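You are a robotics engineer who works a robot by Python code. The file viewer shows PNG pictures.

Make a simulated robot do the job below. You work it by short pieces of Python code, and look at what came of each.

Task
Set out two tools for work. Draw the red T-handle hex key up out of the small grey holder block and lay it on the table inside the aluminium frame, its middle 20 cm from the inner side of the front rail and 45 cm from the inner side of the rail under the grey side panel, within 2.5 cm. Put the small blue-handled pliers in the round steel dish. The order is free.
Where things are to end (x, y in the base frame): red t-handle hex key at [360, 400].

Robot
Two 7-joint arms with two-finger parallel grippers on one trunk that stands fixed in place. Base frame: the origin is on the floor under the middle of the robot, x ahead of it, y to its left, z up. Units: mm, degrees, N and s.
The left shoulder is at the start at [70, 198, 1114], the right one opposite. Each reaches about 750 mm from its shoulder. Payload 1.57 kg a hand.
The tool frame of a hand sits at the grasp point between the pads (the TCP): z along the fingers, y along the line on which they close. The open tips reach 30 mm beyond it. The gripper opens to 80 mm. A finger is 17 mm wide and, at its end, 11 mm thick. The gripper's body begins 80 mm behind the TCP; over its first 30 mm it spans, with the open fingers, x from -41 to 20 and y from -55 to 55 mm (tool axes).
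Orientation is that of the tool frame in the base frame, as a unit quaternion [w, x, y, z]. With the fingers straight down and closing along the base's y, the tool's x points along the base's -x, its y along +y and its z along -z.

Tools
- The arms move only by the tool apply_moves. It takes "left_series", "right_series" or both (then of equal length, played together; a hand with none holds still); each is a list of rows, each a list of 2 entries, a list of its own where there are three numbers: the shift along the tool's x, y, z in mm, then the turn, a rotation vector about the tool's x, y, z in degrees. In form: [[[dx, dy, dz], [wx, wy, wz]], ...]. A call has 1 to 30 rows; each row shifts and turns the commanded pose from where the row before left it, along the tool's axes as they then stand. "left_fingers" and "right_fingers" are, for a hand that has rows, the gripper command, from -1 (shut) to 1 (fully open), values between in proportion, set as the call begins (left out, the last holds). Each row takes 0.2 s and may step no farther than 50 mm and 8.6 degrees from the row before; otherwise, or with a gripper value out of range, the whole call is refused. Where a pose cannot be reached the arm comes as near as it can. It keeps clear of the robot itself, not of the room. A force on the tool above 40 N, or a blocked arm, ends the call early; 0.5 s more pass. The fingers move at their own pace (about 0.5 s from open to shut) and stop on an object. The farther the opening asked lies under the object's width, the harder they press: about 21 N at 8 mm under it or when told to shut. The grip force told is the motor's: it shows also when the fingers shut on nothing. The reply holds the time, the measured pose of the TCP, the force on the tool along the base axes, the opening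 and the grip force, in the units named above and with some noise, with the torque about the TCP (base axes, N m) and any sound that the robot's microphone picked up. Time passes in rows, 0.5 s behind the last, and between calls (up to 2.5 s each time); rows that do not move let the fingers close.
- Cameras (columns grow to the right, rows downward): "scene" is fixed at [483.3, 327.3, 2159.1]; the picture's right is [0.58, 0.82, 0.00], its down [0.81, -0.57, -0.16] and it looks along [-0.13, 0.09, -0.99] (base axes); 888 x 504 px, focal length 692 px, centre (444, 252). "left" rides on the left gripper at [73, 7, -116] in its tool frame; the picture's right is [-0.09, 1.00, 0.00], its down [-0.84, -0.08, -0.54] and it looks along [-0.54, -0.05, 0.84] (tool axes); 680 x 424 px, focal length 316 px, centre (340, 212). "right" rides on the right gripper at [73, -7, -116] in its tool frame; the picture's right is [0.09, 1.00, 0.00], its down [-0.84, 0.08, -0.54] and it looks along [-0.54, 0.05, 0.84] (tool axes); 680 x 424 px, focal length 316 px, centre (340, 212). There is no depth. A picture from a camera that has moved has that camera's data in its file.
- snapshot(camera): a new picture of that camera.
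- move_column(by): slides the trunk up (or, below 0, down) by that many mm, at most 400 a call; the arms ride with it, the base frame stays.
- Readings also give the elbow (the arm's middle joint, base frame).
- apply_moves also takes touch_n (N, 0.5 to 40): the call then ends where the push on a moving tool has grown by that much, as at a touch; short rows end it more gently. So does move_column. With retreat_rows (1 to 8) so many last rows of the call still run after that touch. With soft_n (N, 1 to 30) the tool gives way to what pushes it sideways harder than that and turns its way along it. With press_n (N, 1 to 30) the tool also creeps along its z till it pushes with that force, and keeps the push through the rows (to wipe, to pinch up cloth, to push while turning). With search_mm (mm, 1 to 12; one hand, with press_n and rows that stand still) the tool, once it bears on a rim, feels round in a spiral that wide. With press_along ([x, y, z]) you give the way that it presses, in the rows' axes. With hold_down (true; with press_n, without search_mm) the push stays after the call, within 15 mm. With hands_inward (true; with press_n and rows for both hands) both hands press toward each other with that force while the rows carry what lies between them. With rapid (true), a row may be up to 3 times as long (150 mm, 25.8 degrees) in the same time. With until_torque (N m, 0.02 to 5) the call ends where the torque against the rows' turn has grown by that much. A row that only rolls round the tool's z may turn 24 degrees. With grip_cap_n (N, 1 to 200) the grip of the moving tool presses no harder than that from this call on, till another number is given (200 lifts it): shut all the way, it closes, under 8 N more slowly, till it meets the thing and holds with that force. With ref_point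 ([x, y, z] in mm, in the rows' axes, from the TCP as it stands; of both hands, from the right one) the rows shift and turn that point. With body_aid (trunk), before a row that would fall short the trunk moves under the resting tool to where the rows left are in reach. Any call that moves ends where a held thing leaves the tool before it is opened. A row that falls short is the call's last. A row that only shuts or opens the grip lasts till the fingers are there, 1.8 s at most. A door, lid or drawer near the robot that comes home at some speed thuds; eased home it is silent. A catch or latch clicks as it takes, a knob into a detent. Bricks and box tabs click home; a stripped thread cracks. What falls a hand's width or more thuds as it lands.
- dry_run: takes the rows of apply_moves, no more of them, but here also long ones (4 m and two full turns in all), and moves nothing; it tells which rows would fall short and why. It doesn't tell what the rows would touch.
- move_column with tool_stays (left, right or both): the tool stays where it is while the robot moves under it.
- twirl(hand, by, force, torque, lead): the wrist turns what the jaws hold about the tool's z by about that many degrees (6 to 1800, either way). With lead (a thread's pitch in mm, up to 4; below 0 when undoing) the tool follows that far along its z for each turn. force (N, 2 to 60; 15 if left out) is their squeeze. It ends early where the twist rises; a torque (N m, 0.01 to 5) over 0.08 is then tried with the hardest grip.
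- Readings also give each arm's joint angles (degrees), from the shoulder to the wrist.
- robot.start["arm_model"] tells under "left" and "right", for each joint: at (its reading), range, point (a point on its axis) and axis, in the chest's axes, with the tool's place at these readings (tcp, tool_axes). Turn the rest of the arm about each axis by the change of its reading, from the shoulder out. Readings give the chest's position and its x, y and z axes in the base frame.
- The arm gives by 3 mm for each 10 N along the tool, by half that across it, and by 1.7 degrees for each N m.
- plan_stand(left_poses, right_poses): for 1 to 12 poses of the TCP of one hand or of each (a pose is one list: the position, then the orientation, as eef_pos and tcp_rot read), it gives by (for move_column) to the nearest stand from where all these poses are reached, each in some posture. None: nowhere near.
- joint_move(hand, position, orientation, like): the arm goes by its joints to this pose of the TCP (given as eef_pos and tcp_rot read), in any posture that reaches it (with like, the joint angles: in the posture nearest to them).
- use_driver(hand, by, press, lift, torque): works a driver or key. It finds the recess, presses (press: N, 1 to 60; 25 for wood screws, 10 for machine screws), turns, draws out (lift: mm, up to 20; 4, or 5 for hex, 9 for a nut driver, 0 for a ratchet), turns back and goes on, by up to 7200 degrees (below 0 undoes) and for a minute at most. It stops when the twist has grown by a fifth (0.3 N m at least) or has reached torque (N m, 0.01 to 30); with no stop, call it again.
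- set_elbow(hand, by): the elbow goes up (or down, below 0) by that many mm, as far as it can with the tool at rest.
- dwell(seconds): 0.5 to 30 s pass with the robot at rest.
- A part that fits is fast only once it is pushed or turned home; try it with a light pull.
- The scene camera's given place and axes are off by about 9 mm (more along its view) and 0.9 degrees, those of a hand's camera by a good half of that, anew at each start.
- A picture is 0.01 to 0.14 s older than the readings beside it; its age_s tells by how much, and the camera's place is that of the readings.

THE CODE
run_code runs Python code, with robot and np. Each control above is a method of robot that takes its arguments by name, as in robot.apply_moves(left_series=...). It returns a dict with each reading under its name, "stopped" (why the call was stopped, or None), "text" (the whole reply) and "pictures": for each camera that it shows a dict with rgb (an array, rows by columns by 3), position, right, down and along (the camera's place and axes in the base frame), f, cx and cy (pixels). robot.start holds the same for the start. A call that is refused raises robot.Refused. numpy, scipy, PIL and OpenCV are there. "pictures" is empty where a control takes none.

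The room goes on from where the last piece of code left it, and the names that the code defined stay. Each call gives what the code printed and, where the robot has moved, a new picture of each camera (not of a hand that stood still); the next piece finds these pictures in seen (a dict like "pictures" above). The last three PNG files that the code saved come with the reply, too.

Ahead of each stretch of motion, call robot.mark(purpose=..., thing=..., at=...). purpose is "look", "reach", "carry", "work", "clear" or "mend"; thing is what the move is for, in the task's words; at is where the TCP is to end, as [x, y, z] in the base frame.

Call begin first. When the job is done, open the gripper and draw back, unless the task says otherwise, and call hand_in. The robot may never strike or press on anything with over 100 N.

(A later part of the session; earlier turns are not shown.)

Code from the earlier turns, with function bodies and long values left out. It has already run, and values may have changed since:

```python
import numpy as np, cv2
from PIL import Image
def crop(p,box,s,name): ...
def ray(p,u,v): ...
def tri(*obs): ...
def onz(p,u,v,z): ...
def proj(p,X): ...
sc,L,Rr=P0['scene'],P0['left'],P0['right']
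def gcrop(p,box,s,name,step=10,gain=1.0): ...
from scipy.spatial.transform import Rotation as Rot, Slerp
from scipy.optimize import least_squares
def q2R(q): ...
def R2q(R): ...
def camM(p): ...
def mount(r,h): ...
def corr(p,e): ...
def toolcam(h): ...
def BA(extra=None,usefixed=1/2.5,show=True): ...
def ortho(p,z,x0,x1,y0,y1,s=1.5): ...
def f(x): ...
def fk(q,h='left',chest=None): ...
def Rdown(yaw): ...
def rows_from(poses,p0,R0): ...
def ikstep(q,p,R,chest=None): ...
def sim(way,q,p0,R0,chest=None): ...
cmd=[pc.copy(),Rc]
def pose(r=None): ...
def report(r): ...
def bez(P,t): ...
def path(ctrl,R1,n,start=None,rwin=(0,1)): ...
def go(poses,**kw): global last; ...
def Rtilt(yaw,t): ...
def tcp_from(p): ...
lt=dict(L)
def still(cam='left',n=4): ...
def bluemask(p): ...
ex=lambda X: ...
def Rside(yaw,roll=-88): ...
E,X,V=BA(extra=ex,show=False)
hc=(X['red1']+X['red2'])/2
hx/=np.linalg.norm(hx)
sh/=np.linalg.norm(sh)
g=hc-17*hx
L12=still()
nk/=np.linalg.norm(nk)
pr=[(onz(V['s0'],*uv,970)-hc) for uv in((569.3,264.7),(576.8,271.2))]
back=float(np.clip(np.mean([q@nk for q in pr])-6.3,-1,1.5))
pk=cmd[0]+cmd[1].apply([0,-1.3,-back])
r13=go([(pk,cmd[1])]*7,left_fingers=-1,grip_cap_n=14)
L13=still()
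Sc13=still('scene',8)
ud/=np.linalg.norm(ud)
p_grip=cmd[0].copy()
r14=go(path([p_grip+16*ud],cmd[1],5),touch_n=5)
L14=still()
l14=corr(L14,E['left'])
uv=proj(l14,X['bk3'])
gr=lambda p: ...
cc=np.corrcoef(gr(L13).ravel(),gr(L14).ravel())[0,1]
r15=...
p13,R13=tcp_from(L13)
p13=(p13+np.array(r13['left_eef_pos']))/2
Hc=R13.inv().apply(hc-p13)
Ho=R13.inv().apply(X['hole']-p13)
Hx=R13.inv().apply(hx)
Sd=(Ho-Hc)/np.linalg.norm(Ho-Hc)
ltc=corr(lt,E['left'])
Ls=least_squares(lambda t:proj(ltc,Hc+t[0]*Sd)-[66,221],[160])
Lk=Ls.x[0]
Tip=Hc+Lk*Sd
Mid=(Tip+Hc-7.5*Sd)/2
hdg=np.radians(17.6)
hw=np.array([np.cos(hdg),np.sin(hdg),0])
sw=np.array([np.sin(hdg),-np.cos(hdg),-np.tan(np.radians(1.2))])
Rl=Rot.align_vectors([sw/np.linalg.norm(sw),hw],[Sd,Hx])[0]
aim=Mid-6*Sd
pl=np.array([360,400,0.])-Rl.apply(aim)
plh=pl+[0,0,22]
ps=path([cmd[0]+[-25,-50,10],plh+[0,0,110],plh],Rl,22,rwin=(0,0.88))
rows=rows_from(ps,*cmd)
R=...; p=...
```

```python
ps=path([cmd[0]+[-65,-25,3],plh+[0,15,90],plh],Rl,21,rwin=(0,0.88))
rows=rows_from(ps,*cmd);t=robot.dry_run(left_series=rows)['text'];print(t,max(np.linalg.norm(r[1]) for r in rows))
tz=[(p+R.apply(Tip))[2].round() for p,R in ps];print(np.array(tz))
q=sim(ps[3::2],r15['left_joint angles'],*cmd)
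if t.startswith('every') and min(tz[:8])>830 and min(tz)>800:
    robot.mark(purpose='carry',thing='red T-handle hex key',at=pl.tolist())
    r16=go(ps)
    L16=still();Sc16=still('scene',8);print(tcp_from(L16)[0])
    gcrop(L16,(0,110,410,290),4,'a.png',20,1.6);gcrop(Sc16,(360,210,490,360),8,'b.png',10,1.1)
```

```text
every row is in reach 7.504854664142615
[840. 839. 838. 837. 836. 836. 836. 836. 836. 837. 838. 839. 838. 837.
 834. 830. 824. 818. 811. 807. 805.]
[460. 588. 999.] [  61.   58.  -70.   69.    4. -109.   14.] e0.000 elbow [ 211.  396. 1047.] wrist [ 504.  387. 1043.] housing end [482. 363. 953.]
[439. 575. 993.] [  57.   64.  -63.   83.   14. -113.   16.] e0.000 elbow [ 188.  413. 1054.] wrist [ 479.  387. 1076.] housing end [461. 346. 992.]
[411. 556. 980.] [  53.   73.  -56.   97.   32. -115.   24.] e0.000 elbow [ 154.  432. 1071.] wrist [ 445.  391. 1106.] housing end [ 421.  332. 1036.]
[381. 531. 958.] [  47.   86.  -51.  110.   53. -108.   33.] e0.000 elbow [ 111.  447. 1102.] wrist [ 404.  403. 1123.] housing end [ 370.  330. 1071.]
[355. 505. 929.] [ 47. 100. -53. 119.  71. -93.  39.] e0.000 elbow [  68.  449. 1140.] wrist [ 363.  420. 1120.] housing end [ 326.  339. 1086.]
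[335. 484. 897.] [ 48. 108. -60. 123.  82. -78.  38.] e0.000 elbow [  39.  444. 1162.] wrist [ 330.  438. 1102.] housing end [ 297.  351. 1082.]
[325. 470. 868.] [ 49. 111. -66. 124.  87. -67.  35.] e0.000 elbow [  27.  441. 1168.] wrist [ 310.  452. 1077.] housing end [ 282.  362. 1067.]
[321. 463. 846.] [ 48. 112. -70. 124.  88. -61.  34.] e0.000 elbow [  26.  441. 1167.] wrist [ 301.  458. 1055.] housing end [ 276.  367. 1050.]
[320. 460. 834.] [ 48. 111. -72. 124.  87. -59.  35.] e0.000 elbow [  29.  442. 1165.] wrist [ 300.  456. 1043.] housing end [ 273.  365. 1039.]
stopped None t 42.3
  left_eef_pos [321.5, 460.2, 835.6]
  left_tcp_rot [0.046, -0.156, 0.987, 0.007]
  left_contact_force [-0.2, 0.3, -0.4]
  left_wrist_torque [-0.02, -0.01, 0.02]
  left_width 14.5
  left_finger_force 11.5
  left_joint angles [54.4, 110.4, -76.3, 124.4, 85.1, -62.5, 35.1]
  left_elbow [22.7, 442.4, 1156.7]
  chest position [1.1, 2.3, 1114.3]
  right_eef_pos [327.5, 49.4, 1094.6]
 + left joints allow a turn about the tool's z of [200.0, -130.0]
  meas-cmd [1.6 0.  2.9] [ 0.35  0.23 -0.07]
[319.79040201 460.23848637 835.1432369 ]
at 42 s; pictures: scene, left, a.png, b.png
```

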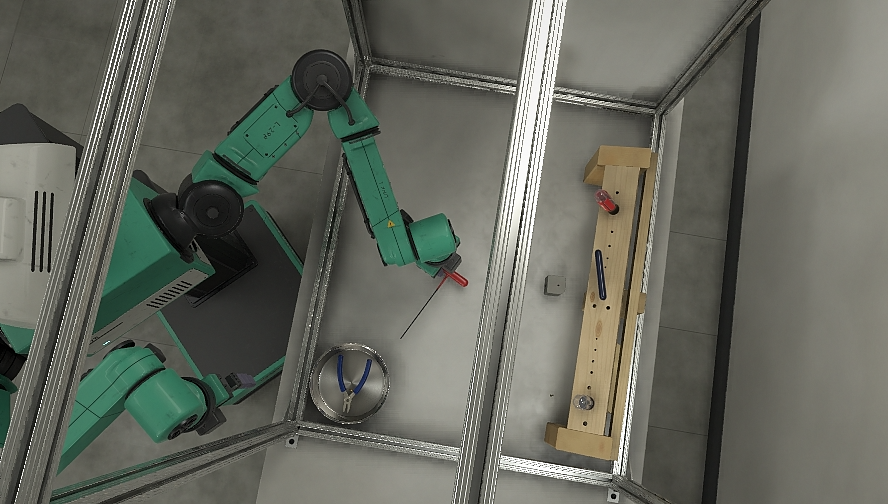

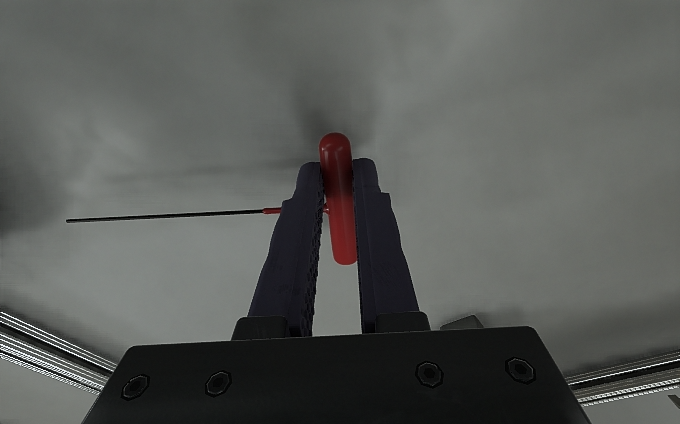

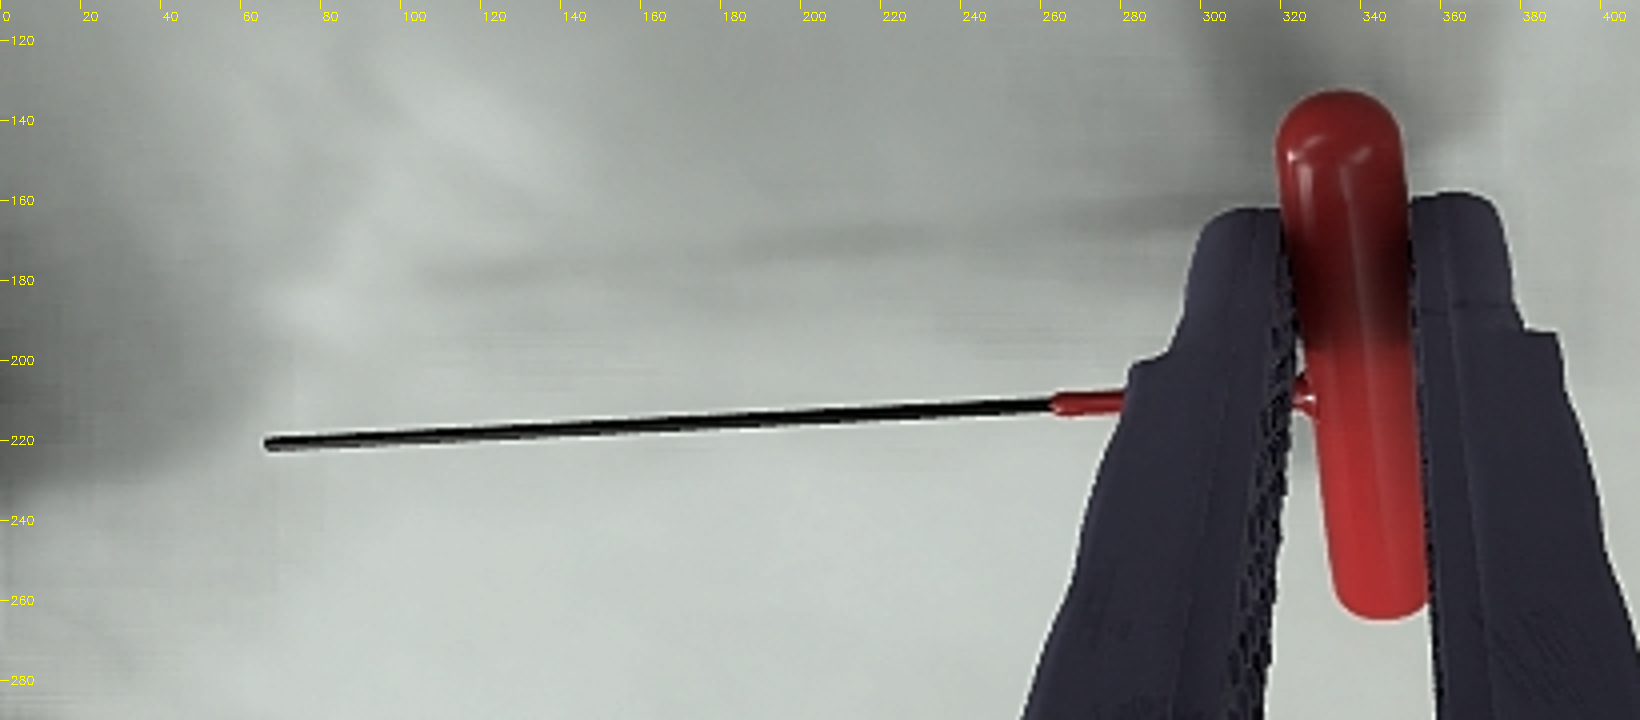

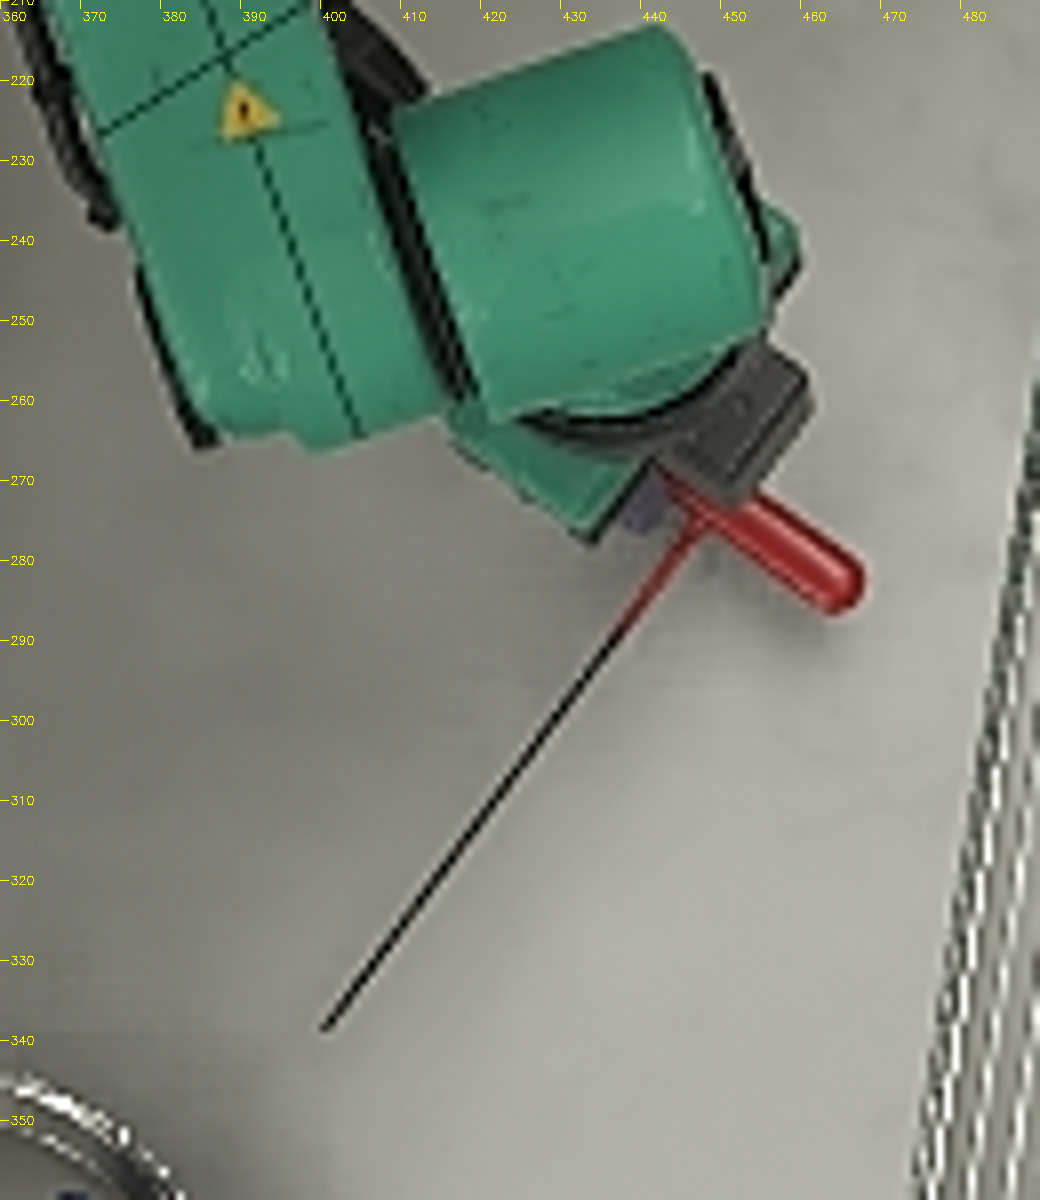

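```python
s16=corr(Sc16,E['scene']);l16=corr(L16,E['left'])
print('tip',tri((s16,400.2,339),(l16,66,221)),'far end',tri((s16,464,282.5),(l16,345,256)))
tp=onz(s16,400.2,339,806);top=onz(s16,452,269.7,811);mid=(tp+top)/2;print(tp,top,mid,np.linalg.norm(tp-top))
o=ortho(s16,780,-150,550,0,950,1.5)
u=np.array([1,1])/2**.5;w=np.array([1,-1])/2**.5;T=np.array([360,400.])
px=lambda P:(int(round((950-P[1])*1.5)),int(round((550-P[0])*1.5)))
C=T-200*u-450*w
for k in range(0,720,30): cv2.circle(o,px(C+k*w),2,(255,0,255),-1)
for k in range(0,600,30): cv2.circle(o,px(C+k*u),2,(255,0,255),-1)
cv2.circle(o,px(T),37,(0,255,0),1);Image.fromarray(o).save('a.png')
```

```text
tip (array([388.5, 314.3, 804.8]), [0.1, 0.1]) far end (array([372. , 477.2, 813.9]), [0.0, 0.0])
[388.69002849 314.35725312 806.        ] [337.84474029 473.11260213 811.        ] [363.26738439 393.73492762 808.5       ] 166.7738114045114
at 42 s; pictures: a.png
```

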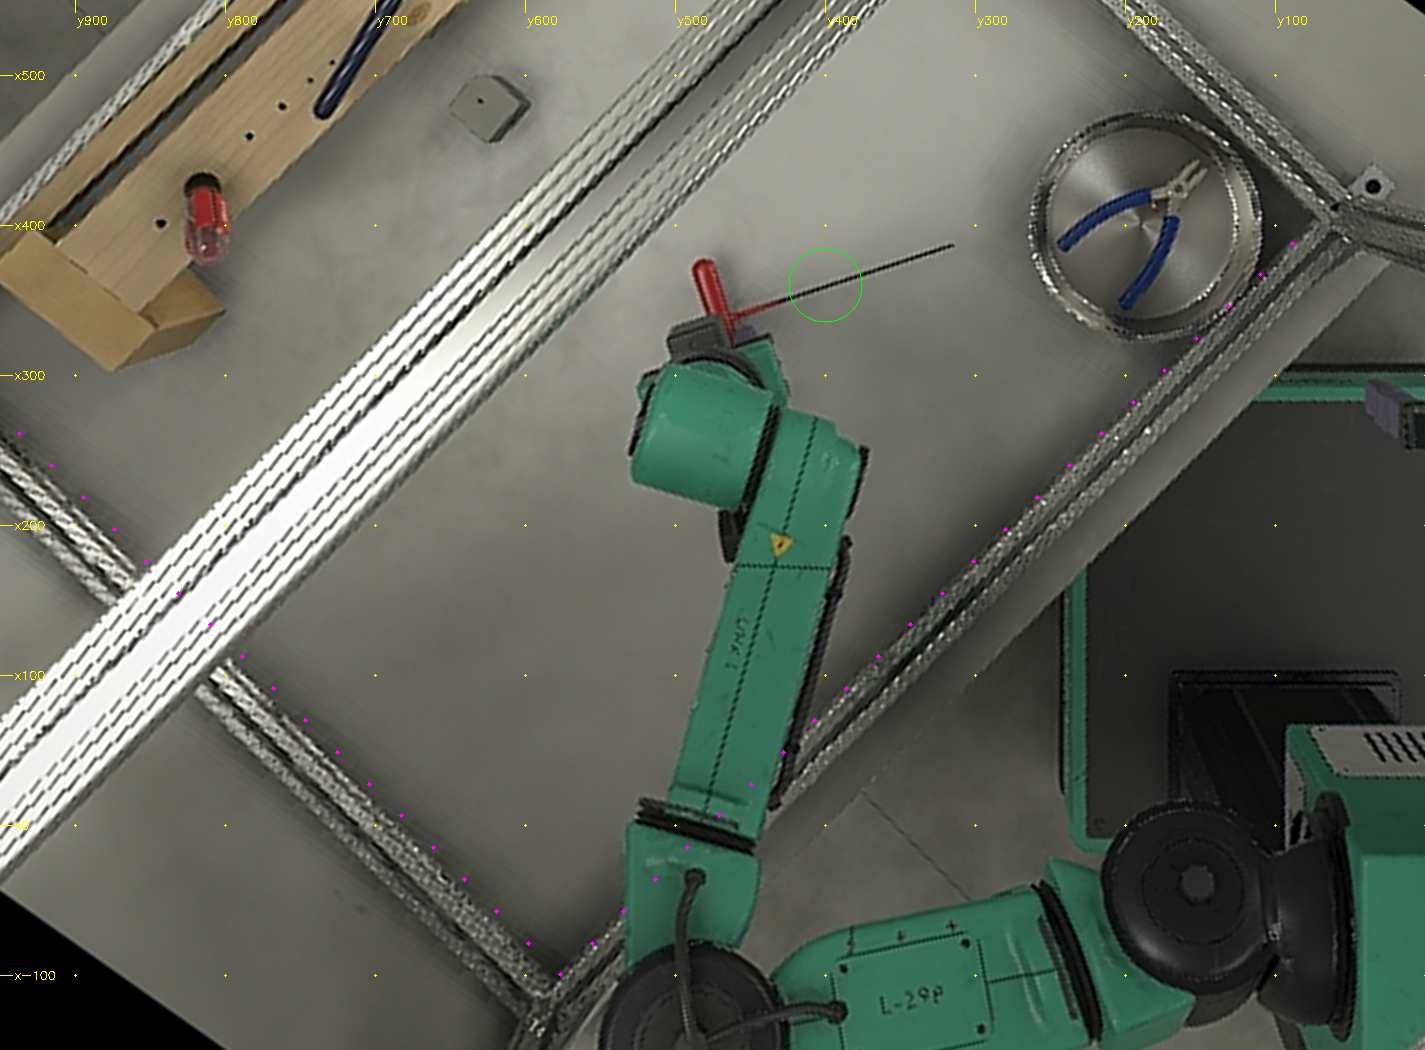

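```python
R2=Rot.from_rotvec(-hw*np.radians(0.5))*cmd[1]
steps=np.cumsum([2,4,4.5,4,3,2,1.5]+[1]*9)
ps=[(cmd[0]-[0,0,d]+np.array([-1,3,0])*min(d/15,1),R2) for d in steps]
robot.mark(purpose='carry',thing='red T-handle hex key',at=(pl+[-1,3,0]).tolist())
r17=go(ps,touch_n=2.5)
L17=still();print(tcp_from(L17)[0]);gcrop(L17,(0,110,410,290),4,'a.png',20,1.6)
```

```text
stopped stopped in row 14 (left hand): the force on the tool changed by as much as was asked; the commanded pose now lies on the row's line, as far along as the tool got t 45.6
  left_eef_pos [319.5, 463.0, 812.1]
  left_tcp_rot [0.049, -0.156, 0.987, 0.005]
  left_contact_force [0.3, -0.2, -0.2]
  left_wrist_torque [0.01, 0.01, 0.01]
  left_width 14.5
  left_finger_force 11.5
  left_joint angles [52.2, 108.7, -79.3, 122.3, 82.7, -57.6, 35.4]
  left_elbow [28.4, 444.7, 1151.4]
  chest position [1.0, 2.3, 1114.2]
  right_eef_pos [327.4, 49.5, 1094.5]
 + left joints allow a turn about the tool's z of [200.0, -130.0]
 + stopped in row 14 (left hand) the force on the tool changed by as much as was asked; the commanded pose now lies on the row's line, as far along as the tool got
  meas-cmd [0. 0. 0.] [0. 0. 0.]
[318.22271403 463.10572242 811.16909945]
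at 46 s; pictures: scene, left, a.png
```

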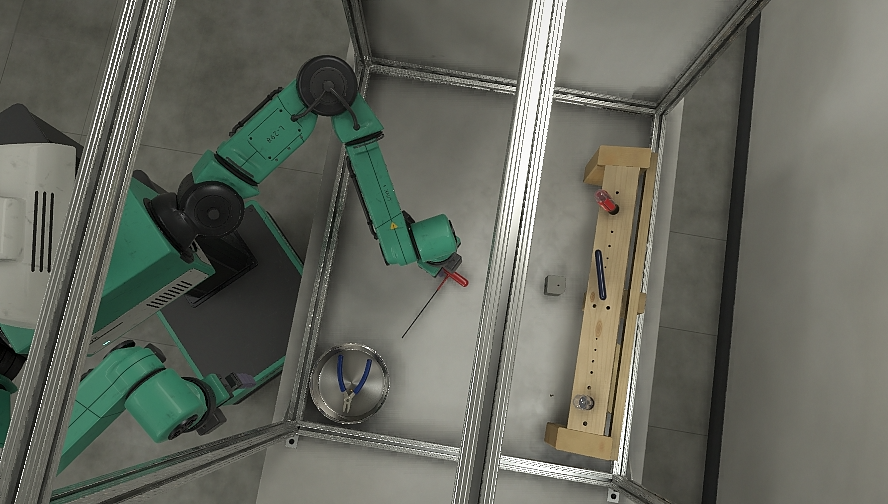

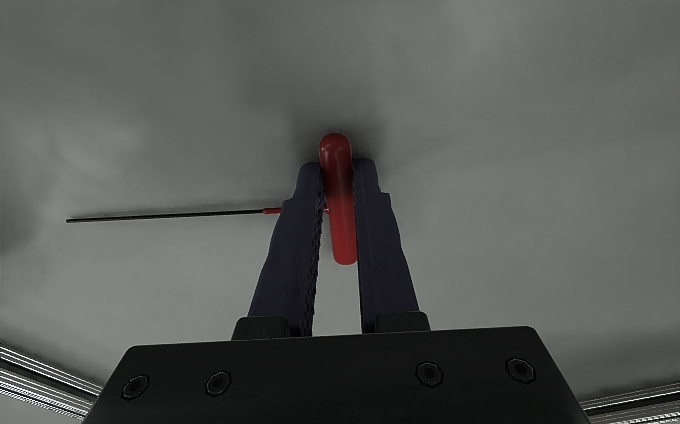

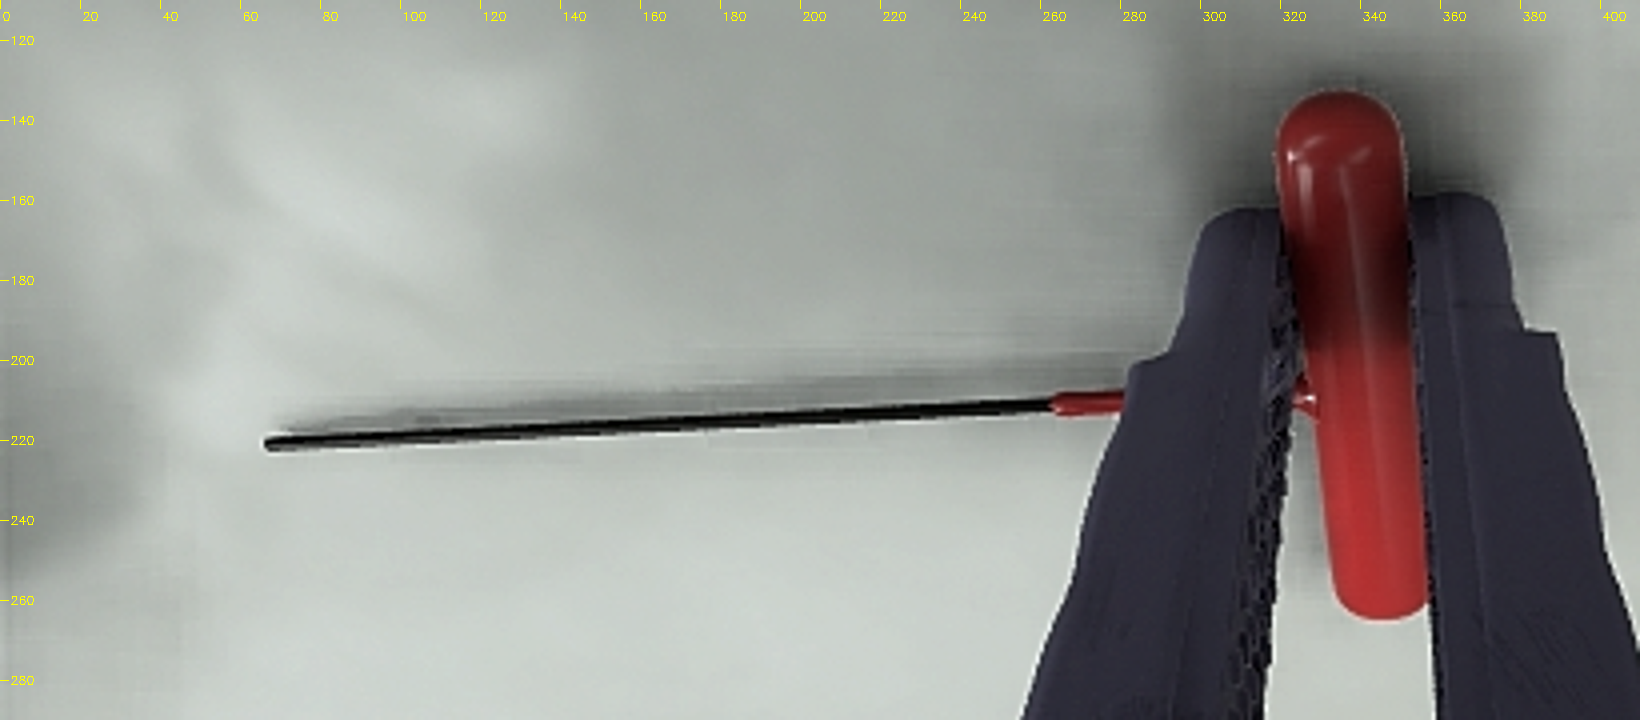

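```python
pe=cmd[0]+[-15,0,140]
robot.mark(purpose='clear',thing='red T-handle hex key',at=pe.tolist())
r18=go([tuple(cmd)],left_fingers=-0.15)
ps=path([cmd[0]+[0,0,70],pe],cmd[1],8)
t=robot.dry_run(left_series=rows_from(ps,*cmd))['text'];print(t)
if r18['left_width']>28 and t.startswith('every'):
    r19=go(ps,left_fingers=1)
L19=still();Sc19=still('scene',8)
gcrop(Sc19,(295,230,495,440),6,'a.png',10,1.1)
d=np.abs(Sc19['rgb'].astype(int)-sc['rgb']).max(2);Image.fromarray(np.clip(d*3,0,255).astype(np.uint8)).resize((1332,756)).save('b.png')
Image.fromarray(np.clip(ortho(corr(L19,E['left']),785,270,430,290,510,5)*1.5,0,255).astype(np.uint8)).save('c.png')
```

```text
stopped None t 46.5
  left_eef_pos [319.8, 462.8, 812.1]
  left_tcp_rot [0.048, -0.156, 0.987, 0.005]
  left_contact_force [0.7, 0.5, 1.4]
  left_wrist_torque [0.01, -0.01, 0.0]
  left_width 34.2
  left_finger_force 0.0
  left_joint angles [52.3, 108.6, -79.2, 122.2, 82.8, -57.7, 35.3]
  left_elbow [31.7, 443.8, 1152.0]
  chest position [1.1, 2.2, 1114.3]
  right_eef_pos [327.5, 49.3, 1094.6]
 + left_mean force [0.07, -0.19, 0.37]
 + right_mean force [0.01, -0.01, 0.04]
 + left joints allow a turn about the tool's z of [200.0, -130.0]
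  meas-cmd [ 0.3 -0.2  0. ] [-0.02  0.11  0.  ]
every row is in reach
stopped None t 48.6
  left_eef_pos [305.0, 464.6, 951.1]
  left_tcp_rot [0.047, -0.156, 0.987, 0.004]
  left_contact_force [0.6, 1.4, -0.5]
  left_wrist_torque [-0.03, -0.02, -0.01]
  left_width 79.6
  left_finger_force 0.0
  left_joint angles [61.1, 119.4, -59.9, 126.9, 101.4, -80.2, 29.0]
  left_elbow [-11.7, 430.3, 1176.3]
  chest position [1.1, 2.4, 1114.3]
  right_eef_pos [327.6, 49.6, 1094.5]
 + left joints allow a turn about the tool's z of [200.0, -140.0]
  meas-cmd [ 0.5  1.6 -1. ] [-0.15  0.21 -0.  ]
at 49 s; pictures: scene, left, a.png, b.png, c.png
```

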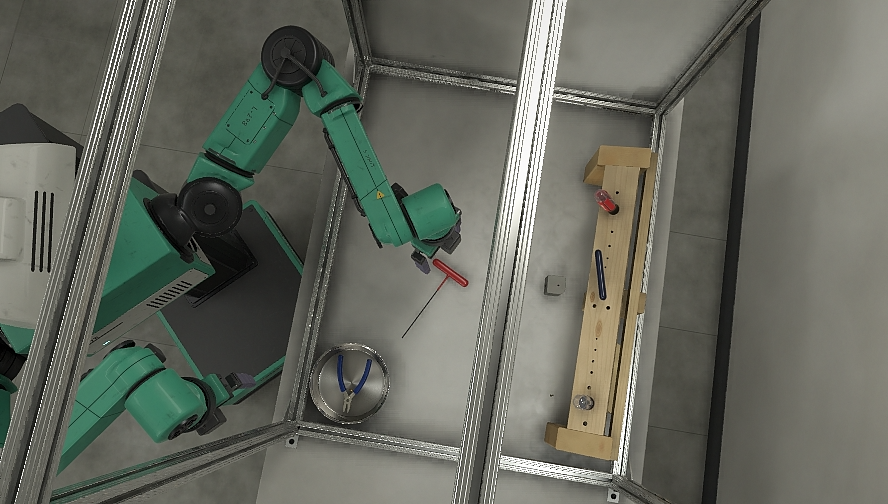

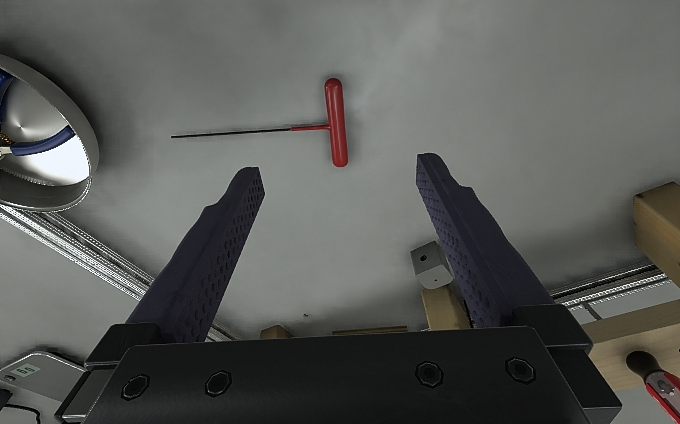

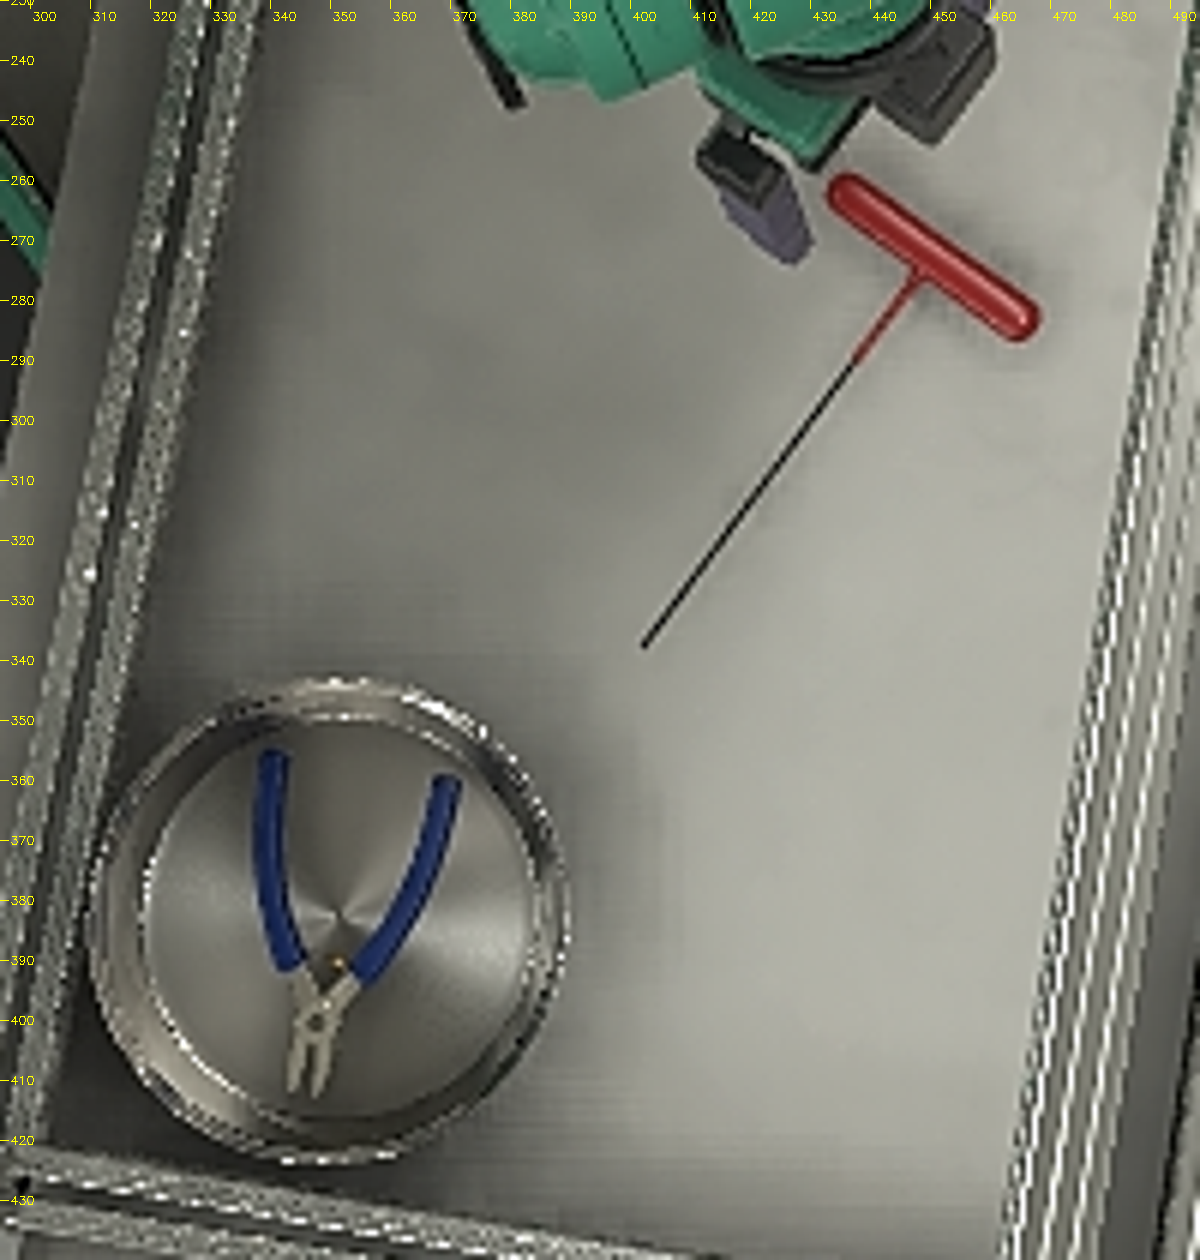

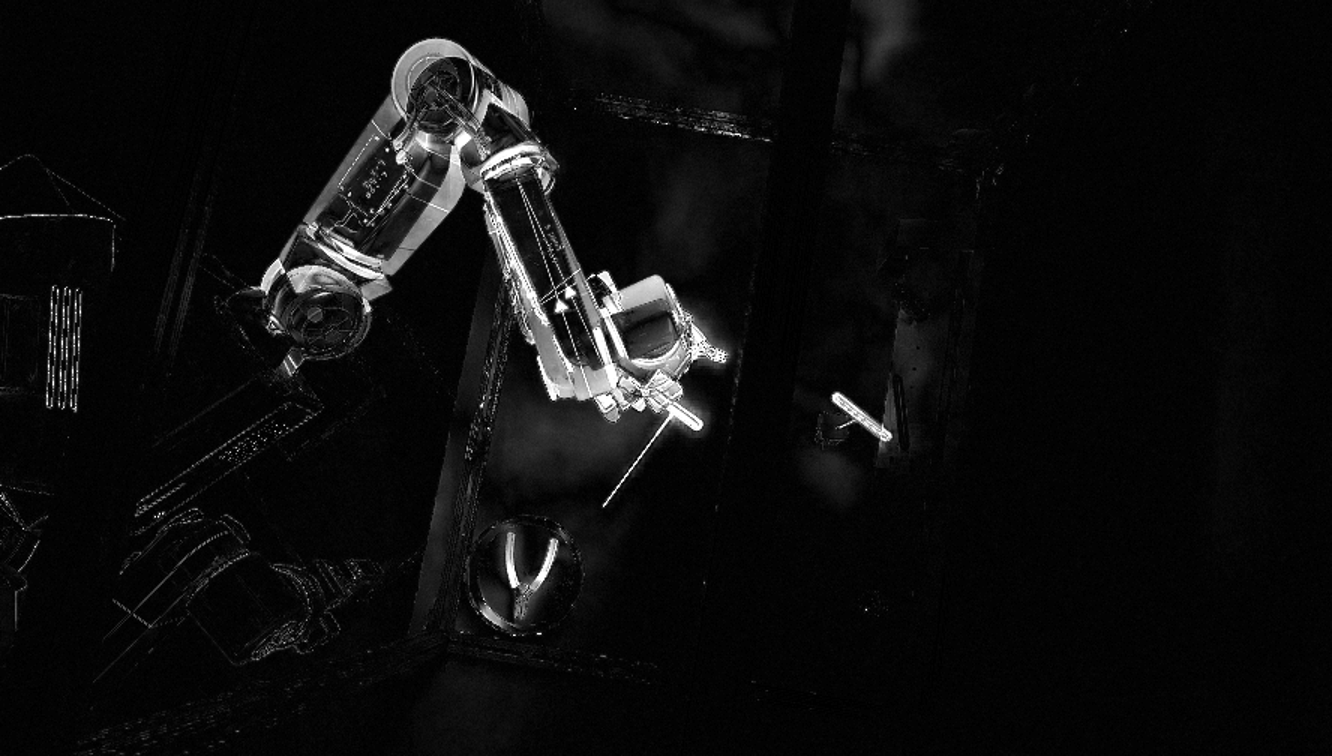

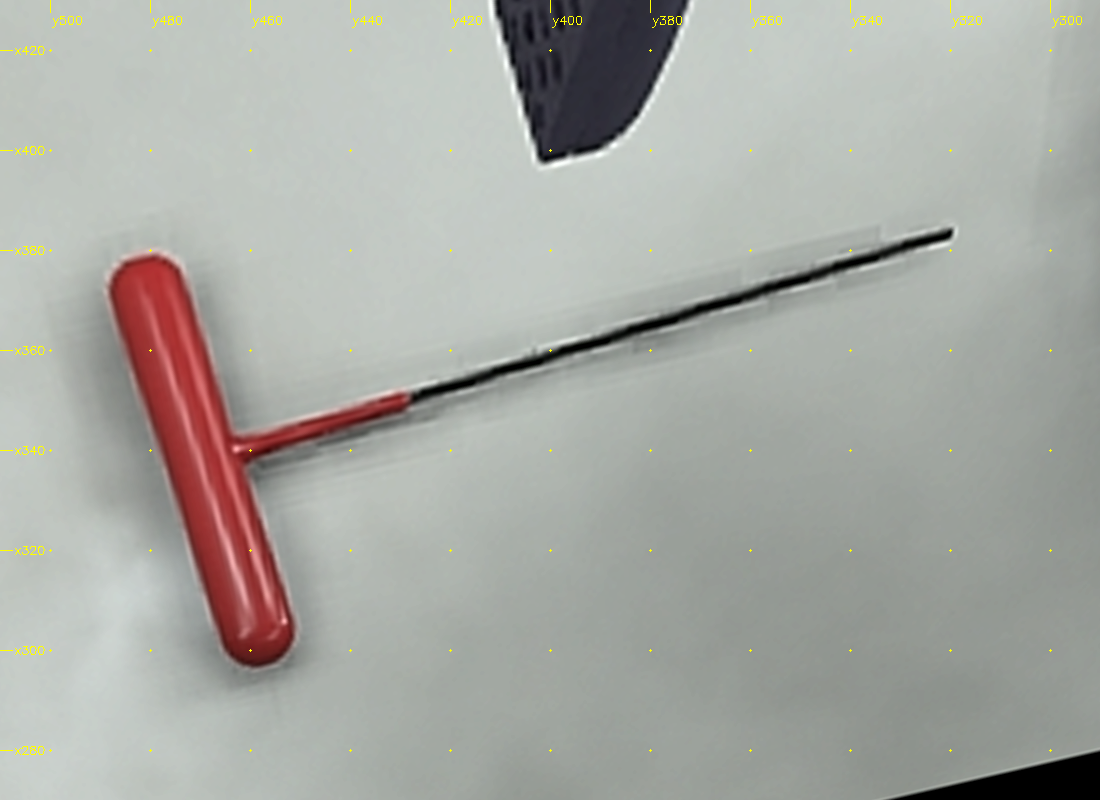

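Request:
hand_in()

```text
Handed in.
```

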